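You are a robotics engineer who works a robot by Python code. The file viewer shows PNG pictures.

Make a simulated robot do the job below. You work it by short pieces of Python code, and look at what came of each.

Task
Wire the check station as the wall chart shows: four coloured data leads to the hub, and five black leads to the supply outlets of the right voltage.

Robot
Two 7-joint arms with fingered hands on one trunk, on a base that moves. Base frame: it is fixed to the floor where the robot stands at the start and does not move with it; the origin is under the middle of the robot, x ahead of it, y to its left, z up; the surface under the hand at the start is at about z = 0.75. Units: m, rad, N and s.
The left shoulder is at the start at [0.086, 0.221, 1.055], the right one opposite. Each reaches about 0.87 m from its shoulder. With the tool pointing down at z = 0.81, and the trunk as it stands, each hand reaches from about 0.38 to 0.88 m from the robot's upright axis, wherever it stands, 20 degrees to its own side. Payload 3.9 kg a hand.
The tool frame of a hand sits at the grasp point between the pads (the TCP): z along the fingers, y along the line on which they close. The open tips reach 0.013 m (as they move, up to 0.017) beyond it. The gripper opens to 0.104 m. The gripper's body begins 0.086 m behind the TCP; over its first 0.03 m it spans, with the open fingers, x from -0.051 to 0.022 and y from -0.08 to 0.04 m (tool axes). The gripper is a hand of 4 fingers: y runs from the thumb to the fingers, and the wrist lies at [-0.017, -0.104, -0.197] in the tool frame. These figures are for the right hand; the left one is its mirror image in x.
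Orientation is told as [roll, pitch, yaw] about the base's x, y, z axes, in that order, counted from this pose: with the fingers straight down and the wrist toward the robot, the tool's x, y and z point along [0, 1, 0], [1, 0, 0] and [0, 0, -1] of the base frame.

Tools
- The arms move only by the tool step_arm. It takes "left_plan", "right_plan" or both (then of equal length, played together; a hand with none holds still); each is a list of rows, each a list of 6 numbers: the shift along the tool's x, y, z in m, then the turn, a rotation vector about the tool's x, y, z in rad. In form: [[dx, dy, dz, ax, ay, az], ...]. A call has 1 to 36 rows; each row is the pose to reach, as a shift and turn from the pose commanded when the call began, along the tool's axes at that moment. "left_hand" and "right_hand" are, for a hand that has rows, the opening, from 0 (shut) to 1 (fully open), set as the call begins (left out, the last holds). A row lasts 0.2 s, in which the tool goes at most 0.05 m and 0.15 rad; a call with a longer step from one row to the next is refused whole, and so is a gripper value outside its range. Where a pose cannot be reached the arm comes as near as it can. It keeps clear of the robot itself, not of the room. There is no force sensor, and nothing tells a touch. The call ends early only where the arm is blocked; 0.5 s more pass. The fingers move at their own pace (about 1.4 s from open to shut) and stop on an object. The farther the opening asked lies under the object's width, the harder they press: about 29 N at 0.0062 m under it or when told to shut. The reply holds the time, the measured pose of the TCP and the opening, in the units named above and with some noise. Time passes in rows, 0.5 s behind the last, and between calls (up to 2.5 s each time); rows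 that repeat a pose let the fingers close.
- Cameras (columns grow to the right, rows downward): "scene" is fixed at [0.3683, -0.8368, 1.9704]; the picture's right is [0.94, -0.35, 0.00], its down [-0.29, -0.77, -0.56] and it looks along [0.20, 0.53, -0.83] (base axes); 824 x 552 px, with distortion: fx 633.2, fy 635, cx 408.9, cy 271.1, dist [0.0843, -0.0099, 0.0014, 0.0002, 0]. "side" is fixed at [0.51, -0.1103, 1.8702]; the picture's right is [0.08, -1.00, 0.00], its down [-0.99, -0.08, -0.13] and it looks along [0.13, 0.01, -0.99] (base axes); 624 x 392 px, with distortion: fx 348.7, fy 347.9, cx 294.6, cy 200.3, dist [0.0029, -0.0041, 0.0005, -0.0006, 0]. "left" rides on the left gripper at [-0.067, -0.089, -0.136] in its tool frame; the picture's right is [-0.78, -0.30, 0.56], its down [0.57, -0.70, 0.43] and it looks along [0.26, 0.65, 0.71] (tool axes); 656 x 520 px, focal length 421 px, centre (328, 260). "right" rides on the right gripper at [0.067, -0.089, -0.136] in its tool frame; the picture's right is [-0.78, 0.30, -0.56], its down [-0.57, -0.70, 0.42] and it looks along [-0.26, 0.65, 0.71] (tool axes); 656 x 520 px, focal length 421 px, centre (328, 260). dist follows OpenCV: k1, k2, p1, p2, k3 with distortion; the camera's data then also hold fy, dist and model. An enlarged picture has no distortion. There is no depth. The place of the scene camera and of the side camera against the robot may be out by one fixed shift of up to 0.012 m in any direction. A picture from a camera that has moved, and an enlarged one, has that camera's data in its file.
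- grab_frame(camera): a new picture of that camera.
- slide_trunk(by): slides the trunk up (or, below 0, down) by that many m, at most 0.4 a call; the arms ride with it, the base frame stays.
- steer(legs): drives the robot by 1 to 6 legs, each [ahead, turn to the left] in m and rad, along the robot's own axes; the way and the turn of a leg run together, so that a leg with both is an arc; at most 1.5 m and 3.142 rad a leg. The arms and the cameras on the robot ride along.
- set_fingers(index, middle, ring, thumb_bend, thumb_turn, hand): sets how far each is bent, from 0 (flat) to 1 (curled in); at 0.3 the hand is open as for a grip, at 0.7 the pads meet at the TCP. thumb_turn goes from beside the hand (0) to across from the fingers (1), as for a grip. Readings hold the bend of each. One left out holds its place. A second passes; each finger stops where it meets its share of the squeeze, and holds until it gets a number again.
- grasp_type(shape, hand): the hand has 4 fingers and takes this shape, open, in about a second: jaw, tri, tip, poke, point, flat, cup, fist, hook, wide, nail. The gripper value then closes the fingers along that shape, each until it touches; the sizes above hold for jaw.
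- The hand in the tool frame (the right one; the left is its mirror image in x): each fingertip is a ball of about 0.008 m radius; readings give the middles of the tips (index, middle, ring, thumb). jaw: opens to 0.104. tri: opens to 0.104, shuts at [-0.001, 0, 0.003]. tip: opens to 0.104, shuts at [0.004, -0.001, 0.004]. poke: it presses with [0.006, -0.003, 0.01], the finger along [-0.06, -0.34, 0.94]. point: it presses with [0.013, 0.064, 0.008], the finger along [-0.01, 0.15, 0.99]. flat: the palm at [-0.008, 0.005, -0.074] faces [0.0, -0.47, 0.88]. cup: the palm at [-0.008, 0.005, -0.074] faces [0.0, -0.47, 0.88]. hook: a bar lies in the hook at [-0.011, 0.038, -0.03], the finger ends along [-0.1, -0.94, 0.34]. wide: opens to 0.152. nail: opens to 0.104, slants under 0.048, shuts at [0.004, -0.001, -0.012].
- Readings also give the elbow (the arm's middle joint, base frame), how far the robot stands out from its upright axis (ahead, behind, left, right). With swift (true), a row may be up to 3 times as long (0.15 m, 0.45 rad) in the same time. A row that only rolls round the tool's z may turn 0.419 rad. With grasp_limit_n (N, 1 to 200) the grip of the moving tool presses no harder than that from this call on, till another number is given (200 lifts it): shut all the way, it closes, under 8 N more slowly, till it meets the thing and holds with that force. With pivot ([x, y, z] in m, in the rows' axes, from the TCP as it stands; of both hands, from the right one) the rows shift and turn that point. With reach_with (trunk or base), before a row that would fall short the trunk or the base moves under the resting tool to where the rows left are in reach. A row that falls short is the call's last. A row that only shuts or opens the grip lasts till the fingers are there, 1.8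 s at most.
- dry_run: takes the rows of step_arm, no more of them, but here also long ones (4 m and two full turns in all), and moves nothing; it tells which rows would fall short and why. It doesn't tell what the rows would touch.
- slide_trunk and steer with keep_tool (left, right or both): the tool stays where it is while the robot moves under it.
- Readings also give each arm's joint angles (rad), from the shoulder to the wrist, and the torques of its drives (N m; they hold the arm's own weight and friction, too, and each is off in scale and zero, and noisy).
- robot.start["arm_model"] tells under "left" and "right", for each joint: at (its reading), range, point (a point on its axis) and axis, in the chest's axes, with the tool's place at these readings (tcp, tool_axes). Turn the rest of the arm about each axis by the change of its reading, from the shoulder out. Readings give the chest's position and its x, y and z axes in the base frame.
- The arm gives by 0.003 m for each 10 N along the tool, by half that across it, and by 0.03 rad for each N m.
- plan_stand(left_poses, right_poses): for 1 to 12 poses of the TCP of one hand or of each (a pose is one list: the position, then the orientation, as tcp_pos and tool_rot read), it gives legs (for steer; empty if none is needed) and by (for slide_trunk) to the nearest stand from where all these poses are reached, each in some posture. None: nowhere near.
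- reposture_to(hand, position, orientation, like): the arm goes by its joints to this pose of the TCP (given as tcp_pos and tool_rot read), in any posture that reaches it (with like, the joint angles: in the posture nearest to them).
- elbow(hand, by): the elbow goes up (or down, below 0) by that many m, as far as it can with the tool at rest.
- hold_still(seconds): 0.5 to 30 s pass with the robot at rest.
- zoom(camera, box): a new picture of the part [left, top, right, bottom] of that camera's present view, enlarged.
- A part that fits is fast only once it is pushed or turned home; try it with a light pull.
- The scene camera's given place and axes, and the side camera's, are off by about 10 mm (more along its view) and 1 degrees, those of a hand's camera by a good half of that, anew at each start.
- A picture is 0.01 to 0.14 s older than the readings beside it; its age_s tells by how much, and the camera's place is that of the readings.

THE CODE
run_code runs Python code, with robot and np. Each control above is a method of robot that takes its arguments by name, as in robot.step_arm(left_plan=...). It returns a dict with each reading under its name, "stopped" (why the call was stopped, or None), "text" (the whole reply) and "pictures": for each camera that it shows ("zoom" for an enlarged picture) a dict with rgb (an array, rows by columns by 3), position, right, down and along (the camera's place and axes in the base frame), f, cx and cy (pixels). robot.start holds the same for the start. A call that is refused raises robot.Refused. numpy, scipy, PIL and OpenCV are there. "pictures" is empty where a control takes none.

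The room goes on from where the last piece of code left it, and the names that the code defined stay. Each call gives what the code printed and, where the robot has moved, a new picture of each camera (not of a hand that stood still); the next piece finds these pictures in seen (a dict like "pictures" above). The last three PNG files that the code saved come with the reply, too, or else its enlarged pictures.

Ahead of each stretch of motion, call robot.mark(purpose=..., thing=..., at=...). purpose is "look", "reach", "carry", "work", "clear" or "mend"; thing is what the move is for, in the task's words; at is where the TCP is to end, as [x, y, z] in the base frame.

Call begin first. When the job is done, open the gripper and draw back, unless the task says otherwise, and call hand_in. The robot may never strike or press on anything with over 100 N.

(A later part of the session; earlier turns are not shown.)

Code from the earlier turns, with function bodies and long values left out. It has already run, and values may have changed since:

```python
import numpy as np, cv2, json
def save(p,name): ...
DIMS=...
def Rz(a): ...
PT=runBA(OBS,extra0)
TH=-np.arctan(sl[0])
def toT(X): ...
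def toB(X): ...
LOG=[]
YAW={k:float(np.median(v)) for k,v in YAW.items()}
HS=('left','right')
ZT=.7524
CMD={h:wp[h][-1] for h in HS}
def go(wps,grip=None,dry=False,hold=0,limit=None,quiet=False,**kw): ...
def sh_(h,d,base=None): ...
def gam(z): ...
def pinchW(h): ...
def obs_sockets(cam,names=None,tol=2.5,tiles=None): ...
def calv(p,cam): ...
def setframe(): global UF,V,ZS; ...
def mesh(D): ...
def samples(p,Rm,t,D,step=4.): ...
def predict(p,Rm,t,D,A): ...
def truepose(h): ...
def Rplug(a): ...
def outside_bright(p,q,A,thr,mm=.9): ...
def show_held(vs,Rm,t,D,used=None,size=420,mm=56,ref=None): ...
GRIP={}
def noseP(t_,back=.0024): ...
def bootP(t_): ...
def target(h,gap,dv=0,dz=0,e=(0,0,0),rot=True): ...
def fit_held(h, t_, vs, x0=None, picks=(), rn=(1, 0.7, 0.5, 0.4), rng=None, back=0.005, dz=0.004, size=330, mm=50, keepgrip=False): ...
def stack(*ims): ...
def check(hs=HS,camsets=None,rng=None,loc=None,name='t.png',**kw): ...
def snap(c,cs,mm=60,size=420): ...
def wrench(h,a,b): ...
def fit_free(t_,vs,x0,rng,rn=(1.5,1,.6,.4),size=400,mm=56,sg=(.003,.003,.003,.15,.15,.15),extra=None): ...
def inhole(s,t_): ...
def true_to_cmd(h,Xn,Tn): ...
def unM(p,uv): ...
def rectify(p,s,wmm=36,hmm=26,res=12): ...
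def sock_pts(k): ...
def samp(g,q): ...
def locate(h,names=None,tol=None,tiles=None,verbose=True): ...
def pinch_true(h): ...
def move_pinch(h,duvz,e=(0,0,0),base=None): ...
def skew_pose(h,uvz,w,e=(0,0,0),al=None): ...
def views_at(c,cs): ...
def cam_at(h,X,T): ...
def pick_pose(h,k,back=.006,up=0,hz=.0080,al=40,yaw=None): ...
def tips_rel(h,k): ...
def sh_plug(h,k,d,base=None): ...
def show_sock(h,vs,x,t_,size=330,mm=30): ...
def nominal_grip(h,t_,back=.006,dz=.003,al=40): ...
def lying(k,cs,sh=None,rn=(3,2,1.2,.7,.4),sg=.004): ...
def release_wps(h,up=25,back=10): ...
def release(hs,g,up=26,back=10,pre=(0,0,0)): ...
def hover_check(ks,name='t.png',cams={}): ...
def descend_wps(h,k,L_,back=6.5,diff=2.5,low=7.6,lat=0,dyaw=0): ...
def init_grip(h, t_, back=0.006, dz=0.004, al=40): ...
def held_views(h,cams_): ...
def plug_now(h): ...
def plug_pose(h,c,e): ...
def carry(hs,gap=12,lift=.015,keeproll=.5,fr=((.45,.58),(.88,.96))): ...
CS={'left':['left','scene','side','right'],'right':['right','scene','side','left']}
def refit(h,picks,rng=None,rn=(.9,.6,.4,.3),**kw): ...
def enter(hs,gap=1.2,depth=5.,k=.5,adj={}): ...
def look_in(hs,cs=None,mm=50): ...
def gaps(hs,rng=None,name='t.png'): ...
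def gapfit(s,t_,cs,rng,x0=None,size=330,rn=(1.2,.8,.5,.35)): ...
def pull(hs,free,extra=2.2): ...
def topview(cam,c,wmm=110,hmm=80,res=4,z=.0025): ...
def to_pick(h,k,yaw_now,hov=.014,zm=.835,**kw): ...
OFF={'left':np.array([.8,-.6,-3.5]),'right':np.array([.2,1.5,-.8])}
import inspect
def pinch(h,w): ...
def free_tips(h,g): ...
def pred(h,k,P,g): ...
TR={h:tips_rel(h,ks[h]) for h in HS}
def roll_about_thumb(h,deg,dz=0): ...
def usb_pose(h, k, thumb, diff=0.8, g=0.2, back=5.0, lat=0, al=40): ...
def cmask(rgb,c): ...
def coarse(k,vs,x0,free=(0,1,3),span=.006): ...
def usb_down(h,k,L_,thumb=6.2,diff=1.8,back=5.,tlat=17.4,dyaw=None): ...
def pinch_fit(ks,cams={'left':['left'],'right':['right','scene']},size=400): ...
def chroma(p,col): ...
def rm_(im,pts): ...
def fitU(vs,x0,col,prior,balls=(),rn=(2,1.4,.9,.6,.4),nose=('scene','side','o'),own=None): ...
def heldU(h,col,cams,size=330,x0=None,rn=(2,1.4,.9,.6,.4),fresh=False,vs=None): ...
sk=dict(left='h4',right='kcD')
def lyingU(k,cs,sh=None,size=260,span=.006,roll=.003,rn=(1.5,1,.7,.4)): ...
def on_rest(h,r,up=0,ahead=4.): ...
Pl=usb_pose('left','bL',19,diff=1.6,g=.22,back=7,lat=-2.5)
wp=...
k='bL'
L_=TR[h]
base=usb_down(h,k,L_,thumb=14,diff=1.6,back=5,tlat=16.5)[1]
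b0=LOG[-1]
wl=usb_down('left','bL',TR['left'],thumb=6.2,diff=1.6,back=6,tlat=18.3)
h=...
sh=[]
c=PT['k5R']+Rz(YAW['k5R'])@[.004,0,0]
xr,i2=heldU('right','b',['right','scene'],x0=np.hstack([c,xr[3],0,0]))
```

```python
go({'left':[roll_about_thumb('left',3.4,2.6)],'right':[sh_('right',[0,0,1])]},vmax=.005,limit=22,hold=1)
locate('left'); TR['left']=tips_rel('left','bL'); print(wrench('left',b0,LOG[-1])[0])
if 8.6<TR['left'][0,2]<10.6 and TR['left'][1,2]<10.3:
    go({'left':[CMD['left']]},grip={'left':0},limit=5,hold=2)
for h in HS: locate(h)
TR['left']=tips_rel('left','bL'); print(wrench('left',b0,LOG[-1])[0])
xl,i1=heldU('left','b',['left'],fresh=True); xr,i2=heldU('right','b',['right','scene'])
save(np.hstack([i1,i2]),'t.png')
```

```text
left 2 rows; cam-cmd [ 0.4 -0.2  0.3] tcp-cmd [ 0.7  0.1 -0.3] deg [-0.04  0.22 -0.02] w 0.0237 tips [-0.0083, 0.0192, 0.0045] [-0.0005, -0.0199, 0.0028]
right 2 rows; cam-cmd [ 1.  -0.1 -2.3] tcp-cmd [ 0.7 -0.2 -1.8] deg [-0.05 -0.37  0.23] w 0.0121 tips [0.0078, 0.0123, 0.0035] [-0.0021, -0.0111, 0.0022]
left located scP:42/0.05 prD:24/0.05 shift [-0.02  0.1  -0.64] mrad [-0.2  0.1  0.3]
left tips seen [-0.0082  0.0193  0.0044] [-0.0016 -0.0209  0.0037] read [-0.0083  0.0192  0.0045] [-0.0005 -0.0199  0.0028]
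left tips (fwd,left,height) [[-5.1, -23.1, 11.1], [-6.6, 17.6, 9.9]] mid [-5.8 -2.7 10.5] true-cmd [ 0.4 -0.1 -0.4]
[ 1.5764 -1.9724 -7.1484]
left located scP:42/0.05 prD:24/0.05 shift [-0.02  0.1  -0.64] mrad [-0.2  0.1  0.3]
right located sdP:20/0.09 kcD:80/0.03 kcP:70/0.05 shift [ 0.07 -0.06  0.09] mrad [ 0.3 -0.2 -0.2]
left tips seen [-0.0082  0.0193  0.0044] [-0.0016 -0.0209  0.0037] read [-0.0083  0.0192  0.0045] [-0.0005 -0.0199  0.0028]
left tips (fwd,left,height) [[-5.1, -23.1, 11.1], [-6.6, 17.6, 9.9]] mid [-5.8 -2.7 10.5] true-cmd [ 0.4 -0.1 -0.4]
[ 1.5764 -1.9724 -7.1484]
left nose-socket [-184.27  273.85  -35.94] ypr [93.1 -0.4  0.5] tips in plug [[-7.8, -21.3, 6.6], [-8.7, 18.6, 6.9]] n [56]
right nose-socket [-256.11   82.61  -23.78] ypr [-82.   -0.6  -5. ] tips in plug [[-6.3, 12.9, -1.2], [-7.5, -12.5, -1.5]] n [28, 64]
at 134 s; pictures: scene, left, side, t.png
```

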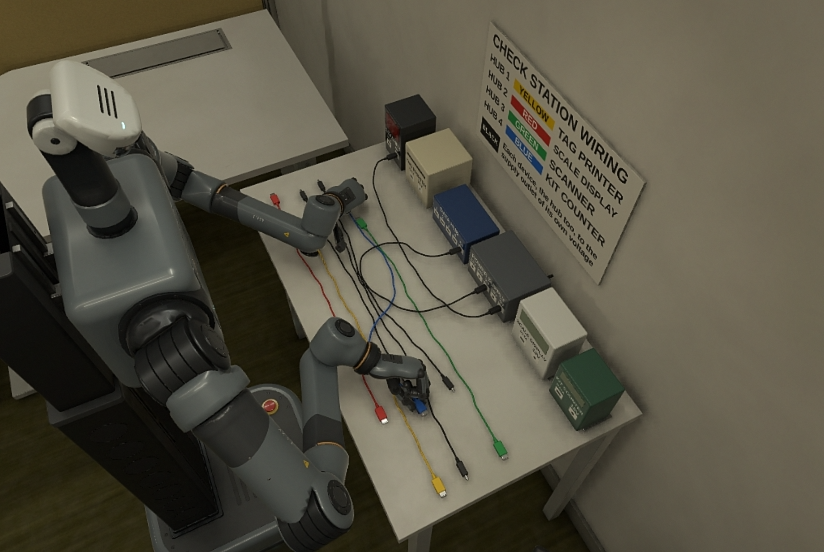

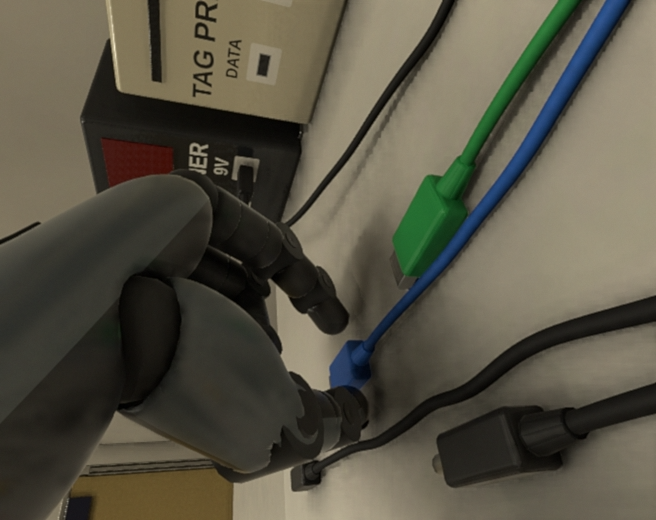

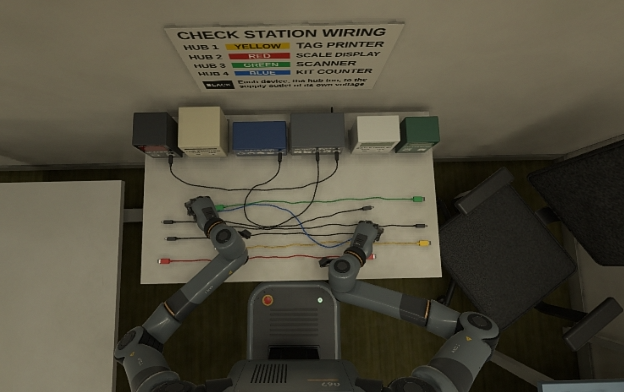

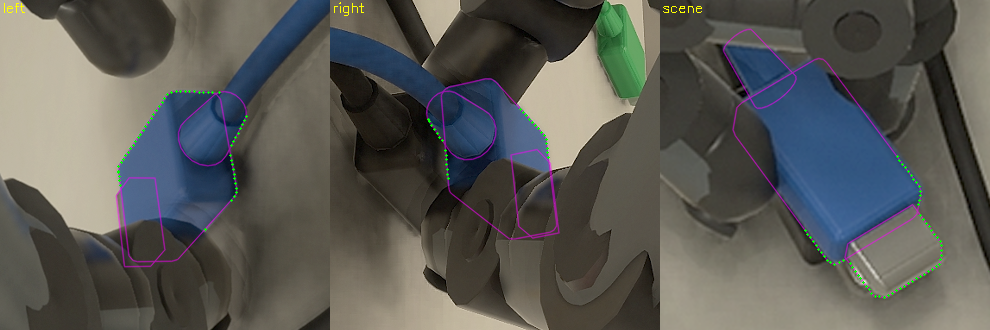

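```python
go({'left':[roll_about_thumb('left',1.5,.3)]},grip={'left':0},limit=5,hold=2)
locate('left')
TR['left']=tips_rel('left','bL'); print(wrench('left',b0,LOG[-1])[0])
xl,i1=heldU('left','b',['left'],fresh=True,size=450)
save(i1,'t.png')
```

```text
left 2 rows; cam-cmd [ 0.3 -1.8 -1.2] tcp-cmd [ 1.2 -1.1 -1.6] deg [-0.23 -0.51  0.45] w 0.0149 tips [-0.008, 0.0149, 0.0028] [0.0004, -0.0127, 0.0019]
left located scP:42/0.05 prD:24/0.03 shift [0.28 0.47 0.04] mrad [-0.3 -0.3 -0.1]
left tips seen [-0.0085  0.0149  0.003 ] [-0.0007 -0.0136  0.0029] read [-0.008   0.0149  0.0028] [ 0.0004 -0.0127  0.0019]
left tips (fwd,left,height) [[-8.0, -19.0, 10.1], [-6.7, 10.5, 11.4]] mid [-7.3 -4.2 10.7] true-cmd [ 0.5 -1.3 -1.2]
[-0.2984 -0.6488 -5.3156]
left nose-socket [-180.06  271.16  -34.71] ypr [91.   0.1  5.2] tips in plug [[-7.1, -13.7, 5.9], [-6.6, 15.2, 5.6]] n [43]
at 135 s; pictures: scene, left, side, t.png
```

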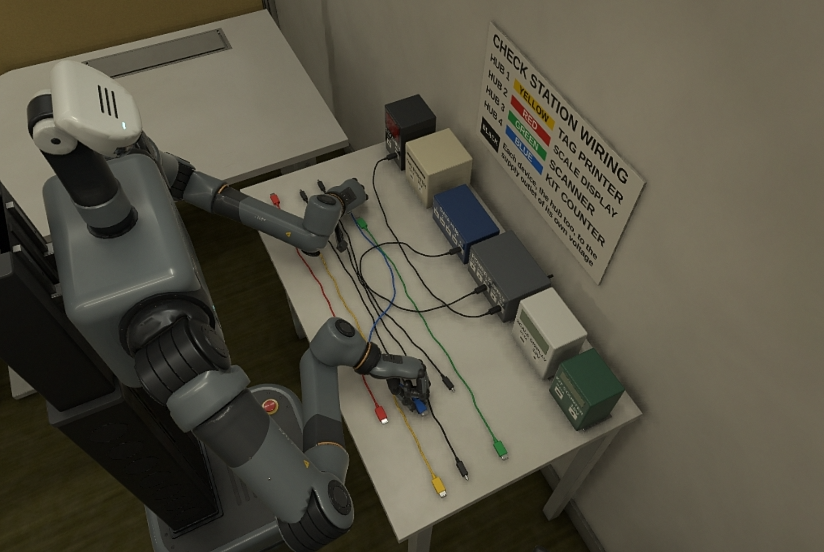

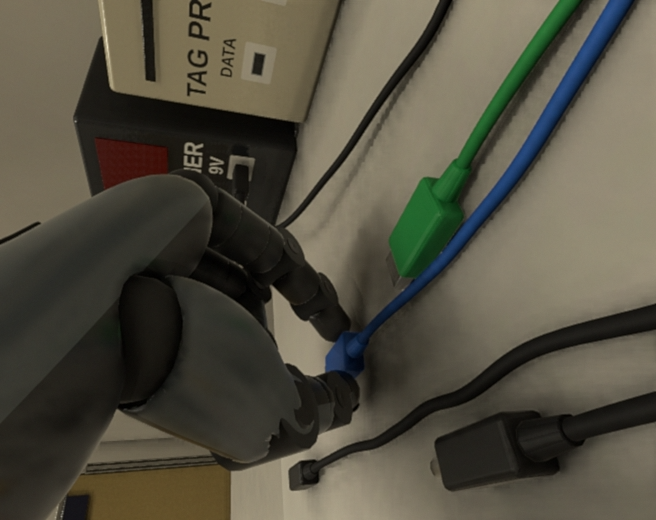

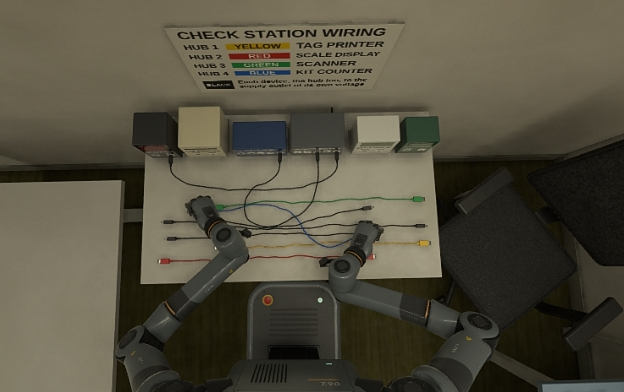

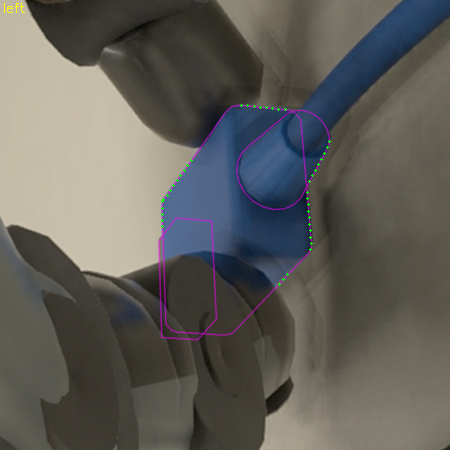

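```python
sh=[]; lying('k3L',['left','scene','side'],sh); save(sh[0],'a.png')
OFF['left']=np.array([0,-.3,-3.3])
c,e=plug_now('left'); cr,er=plug_now('right')
E=on_rest('left','k3L',4,ahead=3)
wl=[plug_pose('left',[c[0],c[1]+.001,ZT+.011],e),plug_pose('left',[c[0]-.008,c[1]+.03,ZT+.021],[e[0],0,e[2]/2]),E]
wr=[sh_('right',[0,1,8]),sh_('right',[5,14,14]),plug_pose('right',[.55,-.386,ZT+.032],[-88,0,0])]
robot.mark(purpose='carry',thing='blue data lead: left plug onto a black plug for a deeper grip',at=E[0].tolist())
go({'left':wl,'right':wr},vmax=.012)
for h in HS: locate(h)
xl,i1=heldU('left','b',['left'],size=450); print('on rest',np.round((xl[:3]-PT['k3L'])@Rz(YAW['k3L'])*1000,1),(xl[2]-ZT)*1000-15.55,wrench('left',b0,LOG[-1])[0])
save(i1,'t.png')
```

```text
k3L [0.5895 0.2373 0.7565] shift [ 0.3 -1.2 -0. ] yaw 89.5
left 11 rows; cam-cmd [ 0.1 -0.3 -3.2] tcp-cmd [ 0.7 -0.4 -4.4] deg [-0.12  0.09  0.25] w 0.0136 tips [-0.0071, 0.0144, 0.0044] [0.0001, -0.0155, 0.0031]
right 11 rows; cam-cmd [ 0.6 -1.1 -2. ] tcp-cmd [-0.4 -0.2 -1.5] deg [-0.14 -0.24  0.19] w 0.0112 tips [0.0085, 0.0115, 0.0033] [-0.0021, -0.0111, 0.0022]
left located scD:80/0.07 scP:36/0.09 shift [0.26 0.91 0.17] mrad [-0.5 -0.8 -0.5]
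right located sdD:24/0.03 sdP:20/0.08 kcD:80/0.03 kcP:76/0.08 shift [-0.54 -0.05  0.27] mrad [-0.4 -0.4  0.4]
left nose-socket [-212.33  357.57  -20.46] ypr [88.9 -0.5 -3.6] tips in plug [[-4.4, -14.8, 4.8], [-6.1, 15.9, 5.6]] n [44]
on rest [ 3.2  1.1 13.8] 3.774618816514927 [ 1.2843  3.0089 -1.2407]
at 138 s; pictures: scene, right, left, side, a.png, t.png
```

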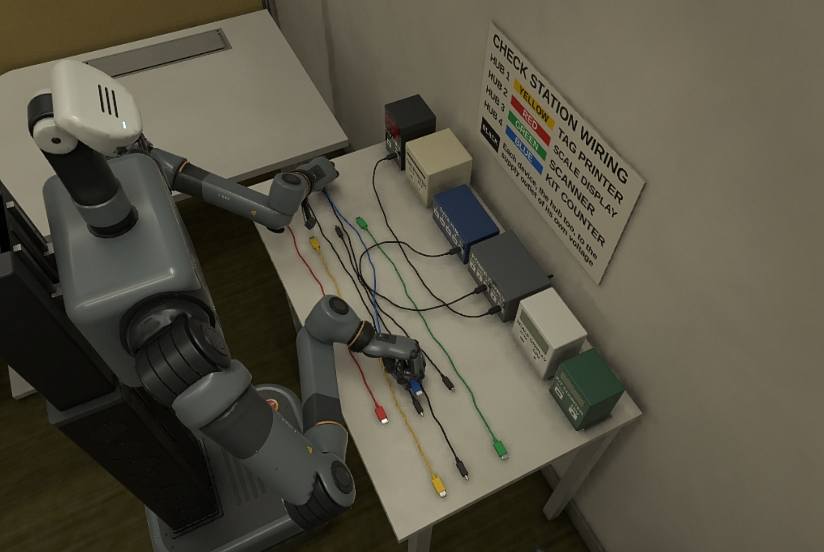

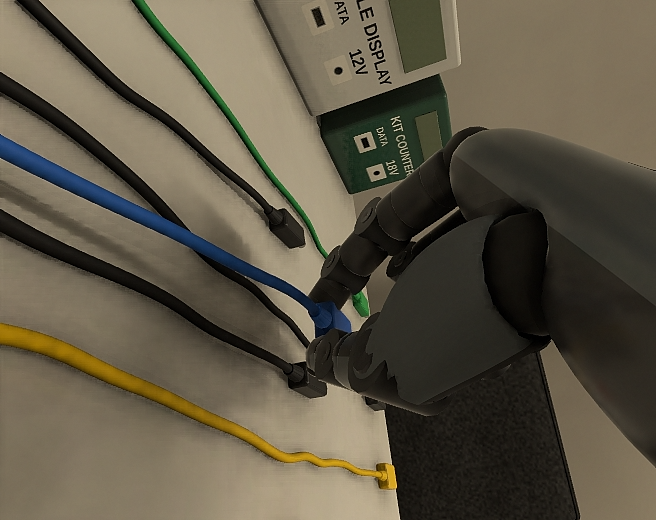

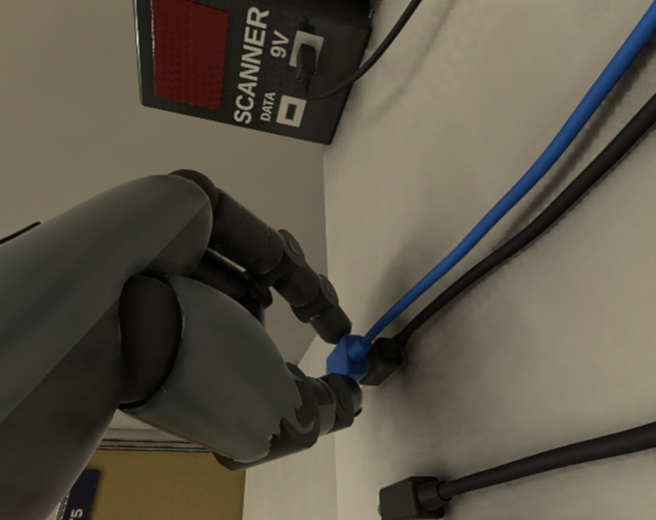

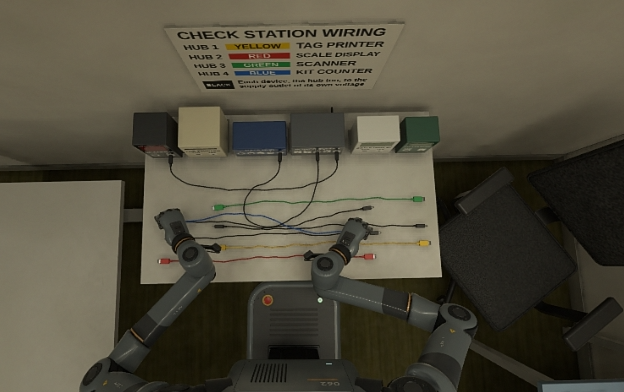

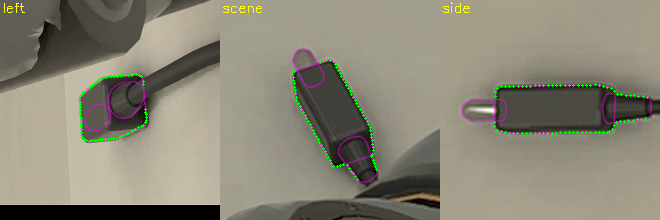

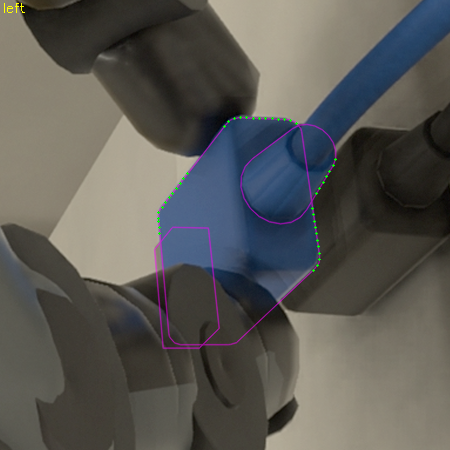

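```python
b0=LOG[-1]
go({'left':[sh_plug('left','k3L',[0,-.8,-4.8])]},vmax=.005)
go({'left':[sh_('left',[0,0,-4.3])]},vmax=.005,limit=2,hold=1)
locate('left'); c=PT['k3L']+Rz(YAW['k3L'])@[.003,0,0]; c[2]=ZT+.01555
xl,i1=heldU('left','b',['left'],size=450,x0=np.hstack([c,xl[3],0,0])); print('on rest',np.round((xl[:3]-PT['k3L'])@Rz(YAW['k3L'])*1000,1),(xl[2]-ZT)*1000-15.55,wrench('left',b0,LOG[-1])[0])
tips_rel('left','k3L')
save(i1,'t.png')
```

```text
left 2 rows; cam-cmd [ 0.1 -1.4 -3.6] tcp-cmd [-0.7 -2.1 -5.1] deg [-0.09 -0.05  0.39] w 0.0135 tips [-0.0071, 0.0144, 0.0044] [0.0001, -0.0155, 0.0031]
left 2 rows; cam-cmd [-0.7 -1.3 -2.3] tcp-cmd [ 0.6 -2.3 -3.6] deg [-0.05 -0.03  0.23] w 0.0147 tips [-0.0071, 0.0144, 0.0044] [0.0001, -0.0155, 0.0031]
left located scD:80/0.07 scP:35/0.11 shift [ 0.68  0.3  -0.49] mrad [-0.4 -0.1 -0.2]
left nose-socket [-212.05  356.16  -24.12] ypr [88.3 -0.   0.3] tips in plug [[-4.5, -14.9, 0.4], [-6.5, 15.7, -1.0]] n [41]
on rest [ 1.8  1.1 10.3] 0.2935438004309585 [ 0.6046  0.4343 -3.2322]
left tips seen [-0.0079  0.0149  0.0044] [-0.0002 -0.0145  0.0027] read [-0.0071  0.0144  0.0044] [ 0.0001 -0.0155  0.0031]
left tips (fwd,left,height) [[-3.5, -14.9, 16.4], [-4.5, 15.5, 15.8]] mid [-4.   0.3 16.1] true-cmd [-0.1 -1.  -2.8]
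at 140 s; pictures: scene, left, side, t.png
```

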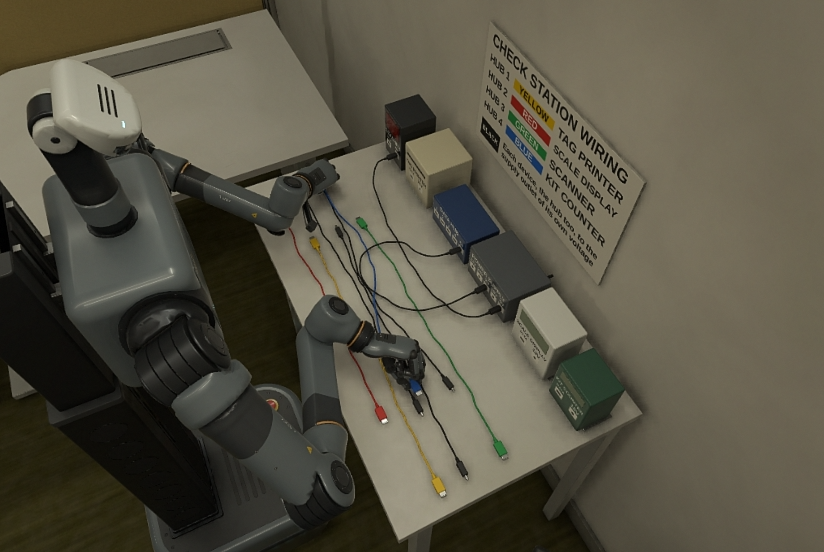

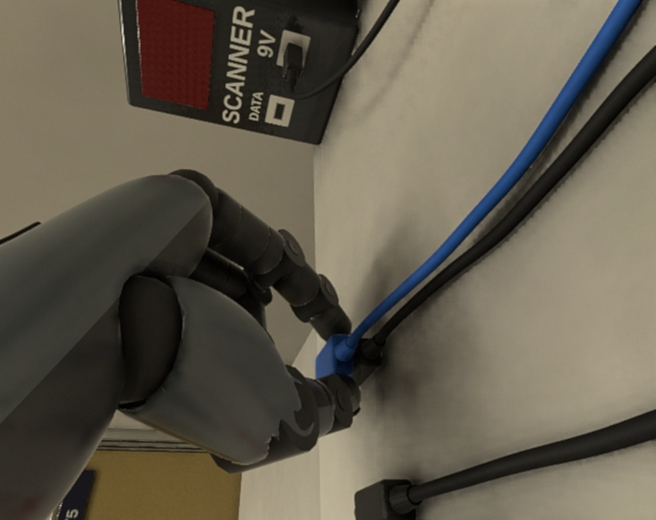

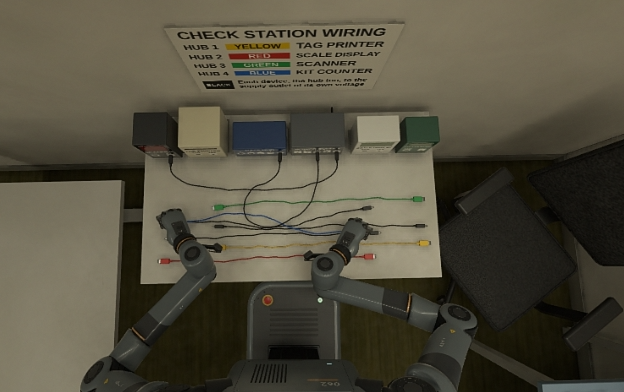

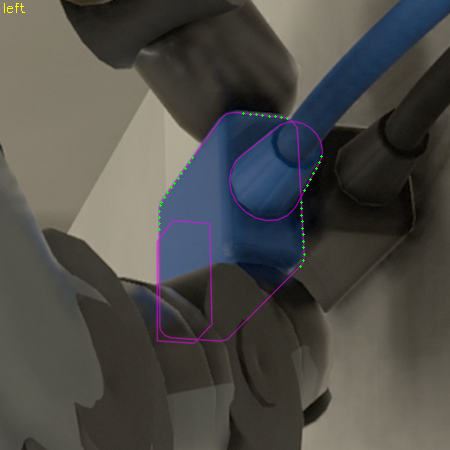

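```python
go({'left':[sh_('left',[0,0,.7])]},limit=22,hold=1)
wp={}
for h,v in (('left',.222),('right',-.412)):
    c,e=plug_now(h); s=1 if h=='left' else -1; e1=np.array([s*85,0,0])
    wp[h]=[plug_pose(h,[c[0]-.008,c[1]+(v-c[1])*.3,ZT+.045],(e+e1)/2),plug_pose(h,[(c[0]+.505)/2,v,ZT+.068],e1),plug_pose(h,[.50,v,ZT+.070],e1)]
robot.mark(purpose='carry',thing='blue data lead, out from under the black loop',at=wp['left'][-1][0].tolist())
go(wp,vmax=.025)
def over(name='t.png'):
    z=robot.zoom(camera='side',box=[110,60,510,310])['pictures']['zoom']['rgb']; im=cv2.resize(z,None,fx=1.6,fy=1.6,interpolation=cv2.INTER_CUBIC); save(im,name)
over()
```

```text
left 2 rows; cam-cmd [-0.7 -1.3 -3. ] tcp-cmd [ 0.7 -2.4 -4.3] deg [-0.07 -0.01  0.22] w 0.0122 tips [-0.0079, 0.0131, 0.0039] [0.0005, -0.013, 0.0031]
left 6 rows; cam-cmd [ 2.2  0.2 -4. ] tcp-cmd [ 1.7 -0.9 -4.4] deg [-0.26  0.09  0.29] w 0.0143 tips [-0.0082, 0.0129, 0.0027] [-0.0005, -0.0138, 0.0027]
right 6 rows; cam-cmd [ 0.1  0.5 -1.9] tcp-cmd [ 0.5 -0.1 -2. ] deg [-0.17 -0.4   0.06] w 0.0112 tips [0.008, 0.0126, 0.0038] [-0.0005, -0.0103, 0.0021]
at 143 s; pictures: scene, right, left, side, t.png
```

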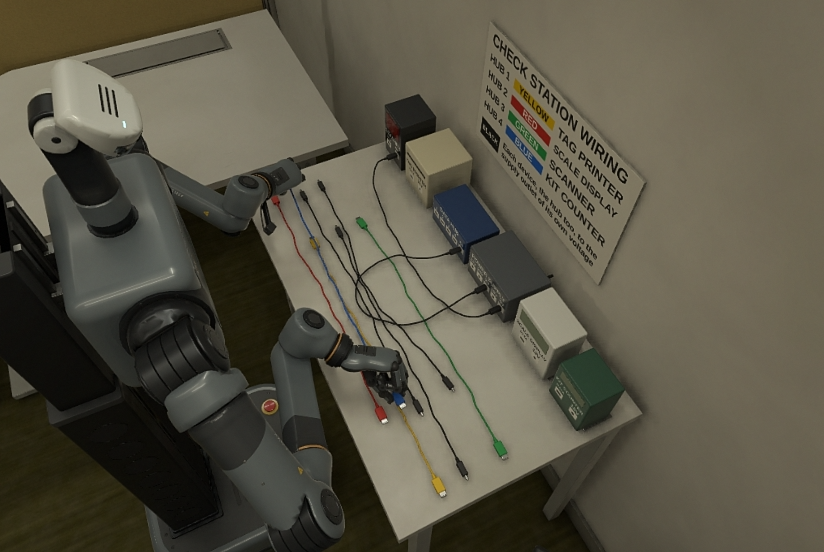

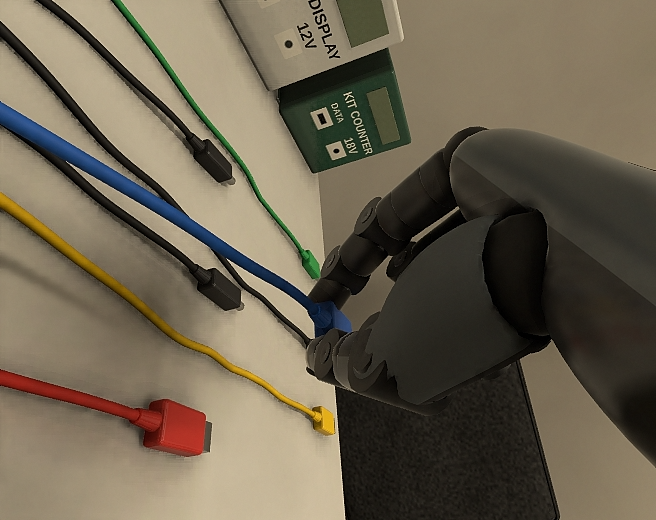

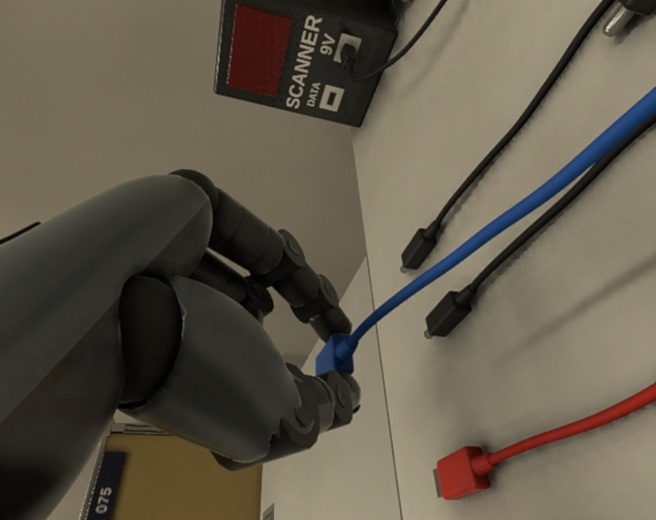

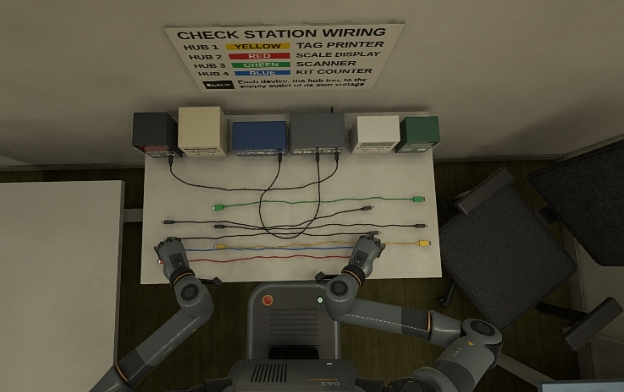

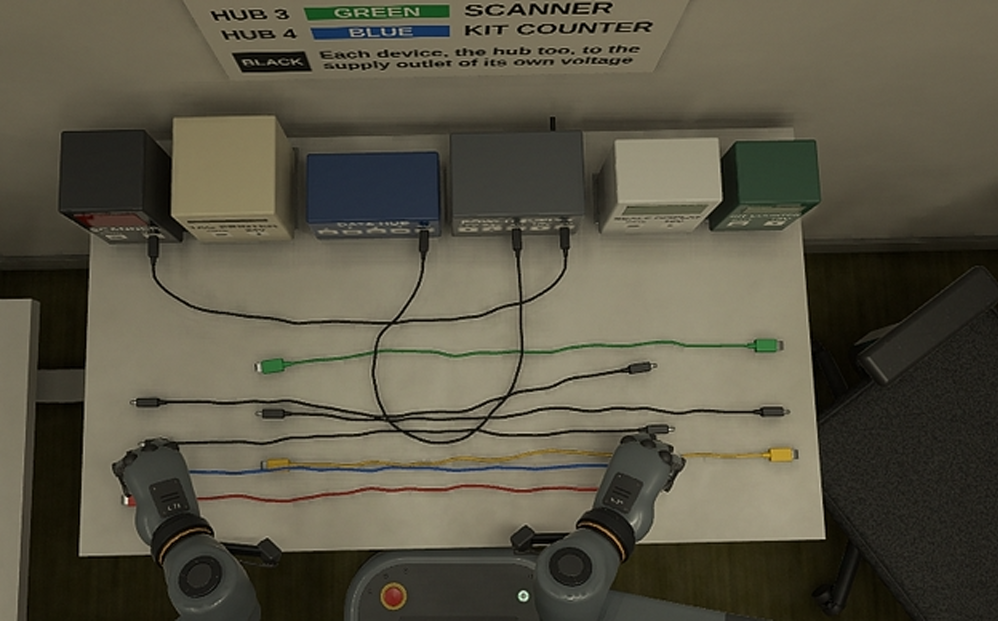

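```python
for h in HS: locate(h)
xl,i1=heldU('left','b',['left']); xr,i2=heldU('right','b',['right','scene']); save(np.hstack([i1,i2]),'a.png')
OFF['left']=np.array([.3,.5,-4.6]); OFF['right']=np.array([0,1.5,-1.3])
def front(h,gap=12,e=(0,0,0)):
    D=DIMS[GRIP[h][2]]; return plug_pose(h,toT(PT[sk[h]])-[gap/1000+D['L']/2+D['nl'],0,0],e)
wp={'left':[plug_pose('left',[.61,.125,ZT+.078],[80,0,0]),plug_pose('left',[.70,.045,ZT+.062],[55,0,0]),plug_pose('left',[.745,-.06,ZT+.048],[14,0,0]),front('left')],
    'right':[plug_pose('right',[.61,-.497,ZT+.078],[-72,0,0]),plug_pose('right',[.725,-.53,ZT+.056],[-28,0,0]),plug_pose('right',[.757,-.53,ZT+.044],[-4,0,0]),front('right')]}
robot.mark(purpose='carry',thing='blue data lead to hub port 4 and the kit counter',at=wp['left'][-1][0].tolist())
go(wp,vmax=.035)
def checkU(col,hs=HS,cams=None,size=330,**kw):
    for h in HS: locate(h,verbose=False)
    ims=[];out={}
    for h in hs:
        out[h],im=heldU(h,col,(cams or CS)[h],size=size,**kw); ims.append(im)
    save(stack(*ims),'t.png'); return out
XU=checkU('b')
```

```text
left located scD:80/0.08 scP:37/0.08 shift [-0.24  0.6   0.07] mrad [-1.3 -0.5 -0.4]
right located sdP:20/0.07 kcD:80/0.05 kcP:76/0.06 shift [ 0.03 -0.74  0.41] mrad [-0.4  0.7  0.5]
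left nose-socket [-297.09  341.98   28.63] ypr [86.6 -0.1 -0.8] tips in plug [[-8.9, -12.6, 1.2], [-8.4, 15.2, 0.3]] n [33]
right nose-socket [-300.42   95.48   29.89] ypr [-87.   -0.9   0.6] tips in plug [[-6.1, 13.0, -1.4], [-7.6, -11.5, -1.8]] n [26, 72]
left 20 rows; cam-cmd [ 1.4 -2.5 -1.1] tcp-cmd [ 2.6 -1.1 -2. ] deg [-0.29 -0.11  0.07] w 0.0123 tips [-0.0086, 0.0118, 0.003] [-0.0005, -0.0138, 0.0027]
right 20 rows; cam-cmd [ 0.8 -0.4  0.2] tcp-cmd [0.7 0.9 1. ] deg [-0.28 -0.21  0.11] w 0.0104 tips [0.0083, 0.0116, 0.0045] [0.0005, -0.0119, 0.0034]
left nose-socket [-11.46   1.27   1.64] ypr [ 2.9  1.  -7.3] tips in plug [[-9.1, -12.5, 0.1], [-7.0, 14.1, 3.2]] n [25, 46, 25]
right nose-socket [-11.72  -2.34   0.07] ypr [-5.6  2.4  3.3] tips in plug [[-6.7, 12.2, -2.3], [-6.0, -12.6, -2.2]] n [19, 37, 35]
at 148 s; pictures: scene, right, left, side, a.png, t.png
```

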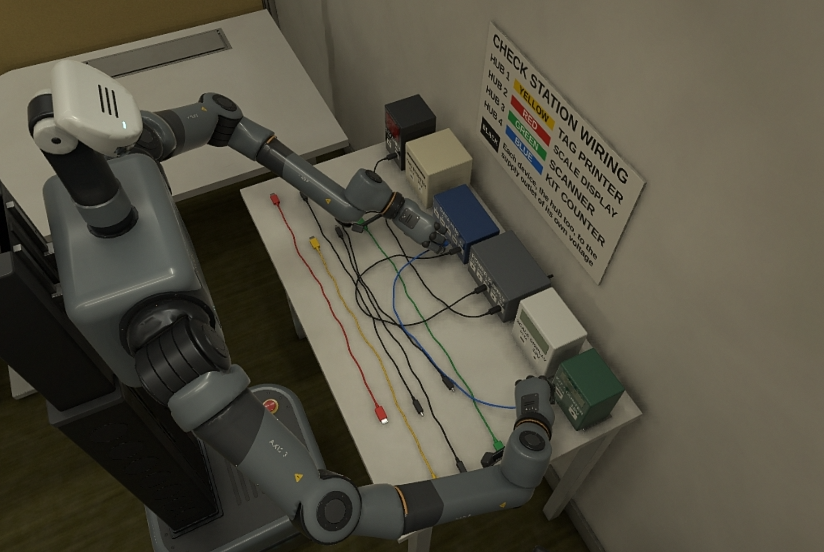

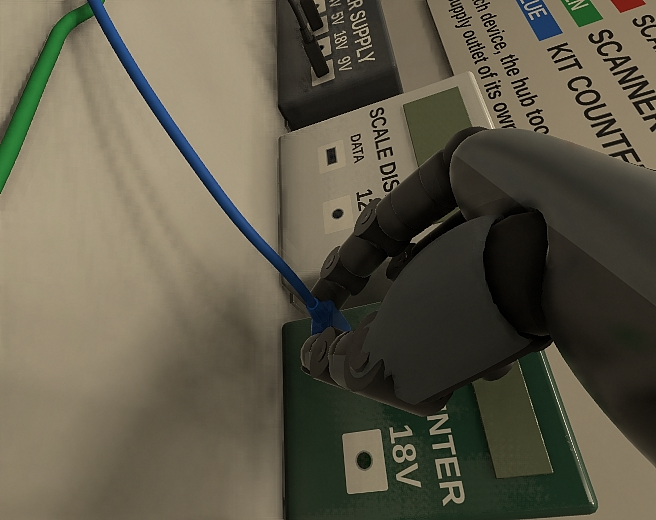

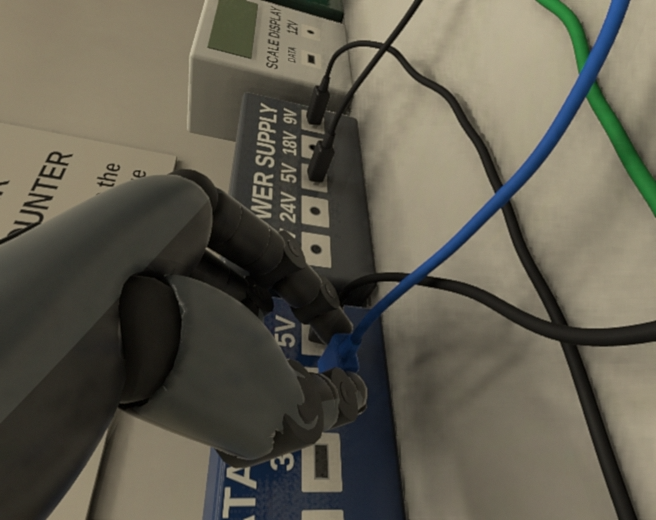

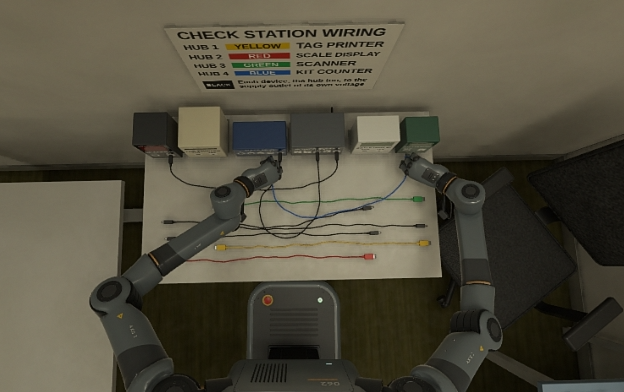

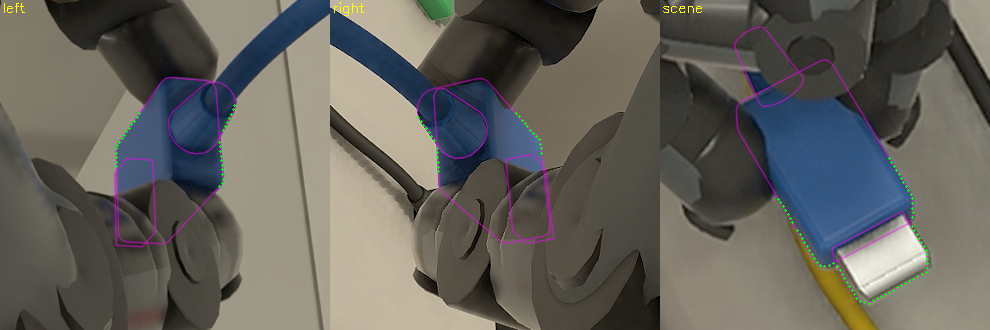

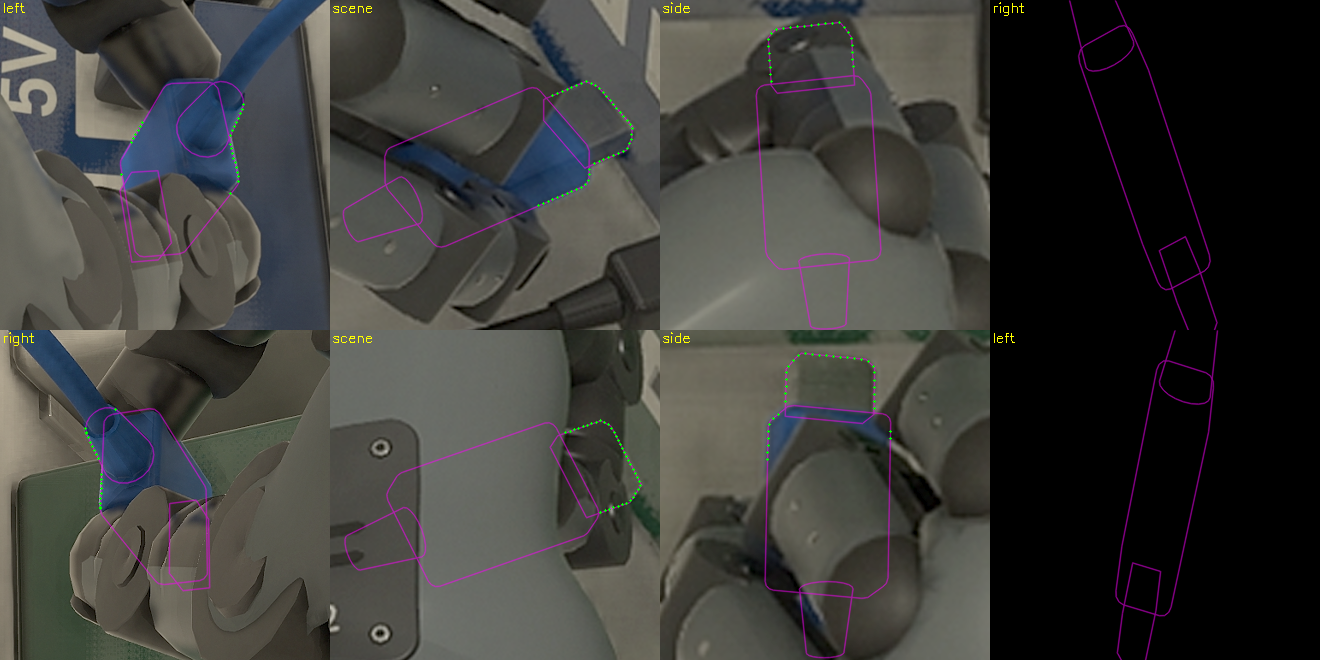

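```python
XU=checkU('b',cams={'left':['left','scene'],'right':['right','side']},size=600,rn=(1.2,.9,.6,.4))
```

```text
left nose-socket [-11.62   1.31   1.77] ypr [ 3.   0.8 -6.9] tips in plug [[-9.0, -12.4, 0.1], [-6.8, 14.2, 3.0]] n [26, 46]
right nose-socket [-12.02  -2.16   1.19] ypr [-5.6  1.   4.3] tips in plug [[-6.4, 11.9, -2.9], [-5.7, -12.8, -2.3]] n [20, 35]
at 148 s; pictures: t.png
```

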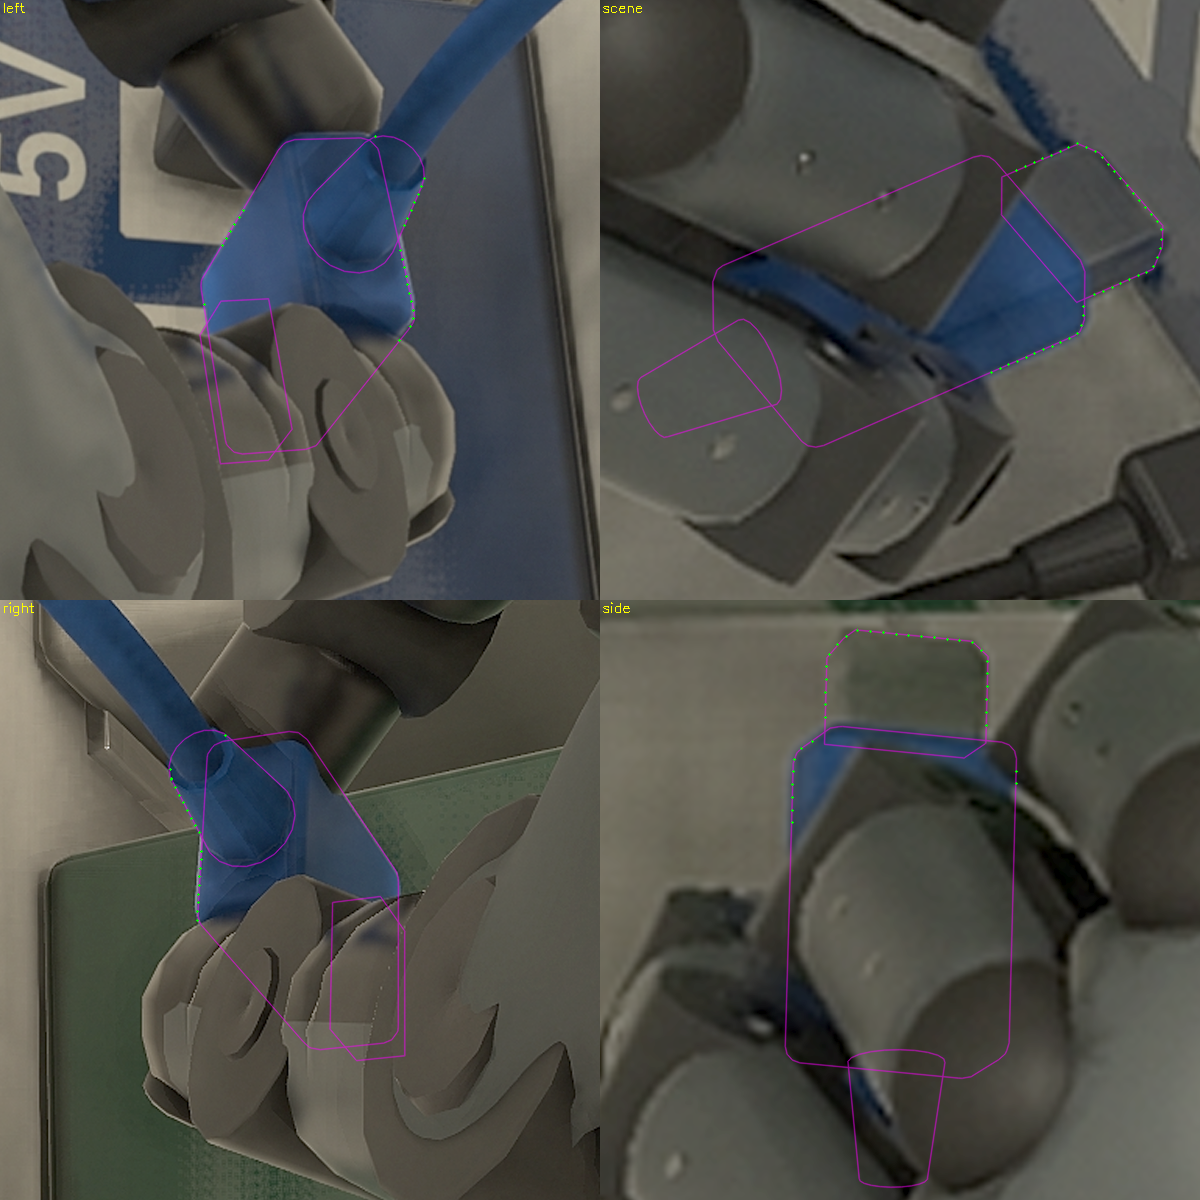

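```python
src=inspect.getsource(fitU).replace("if p['_cam']==own: w*=(Px<-.0115)|(go_>55)","if p['_cam']==own: w*=(Px<-.0115)|(go_>55)|((Py*(1 if own=='right' else -1)>.004)&(Pz>0))").replace("Px=Wp[:,0];","Px=Wp[:,0]; Py=Wp[:,1]; Pz=Wp[:,2];")
FITU_SRC=src; exec(src)
UC={'left':['left','scene'],'right':['right','side']}
XU=checkU('b',cams=UC,rn=(.9,.6,.4))
wp={}
for h in HS:
    e=plug_now(h)[1]; wp[h]=[target(h,2.5,e=(e[0]*.25,e[1]*.3,e[2]*.1))]
robot.mark(purpose='carry',thing='blue plugs into hub port 4 and the kit counter',at=wp['left'][-1][0].tolist())
go(wp,vmax=.006,nmin=3)
XU=checkU('b',cams=UC,size=500,rn=(1.5,1,.6,.4))
```

```text
left nose-socket [-11.63   1.35   1.77] ypr [ 3.1  0.8 -6.7] tips in plug [[-9.0, -12.4, 0.1], [-6.7, 14.2, 3.0]] n [34, 45]
right nose-socket [-11.98  -2.21   1.25] ypr [-5.8  0.8  4. ] tips in plug [[-6.5, 11.9, -2.8], [-5.7, -12.9, -2.4]] n [33, 36]
left 3 rows; cam-cmd [ 1.8  0.3 -4. ] tcp-cmd [ 0.3 -0.8 -5.2] deg [ 0.02  0.02 -0.08] w 0.0113 tips [-0.0076, 0.0134, 0.0039] [-0.0014, -0.0138, 0.003]
right 3 rows; cam-cmd [ 0.6  0.3 -0.5] tcp-cmd [0.5 0.1 0.9] deg [-0.06 -0.23  0.05] w 0.0099 tips [0.0081, 0.0109, 0.0039] [-0.0008, -0.0118, 0.0039]
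left nose-socket [-2.77 -0.17 -2.17] ypr [-0.4  0.5  0.4] tips in plug [[-7.9, -13.8, 0.4], [-8.1, 14.0, 1.9]] n [32, 43]
right nose-socket [-1.98  1.78 -0.85] ypr [ 3.7  0.3 -0.1] tips in plug [[-6.7, 11.5, -2.7], [-6.5, -12.8, -2.6]] n [30, 32]
at 149 s; pictures: scene, right, left, side, t.png
```

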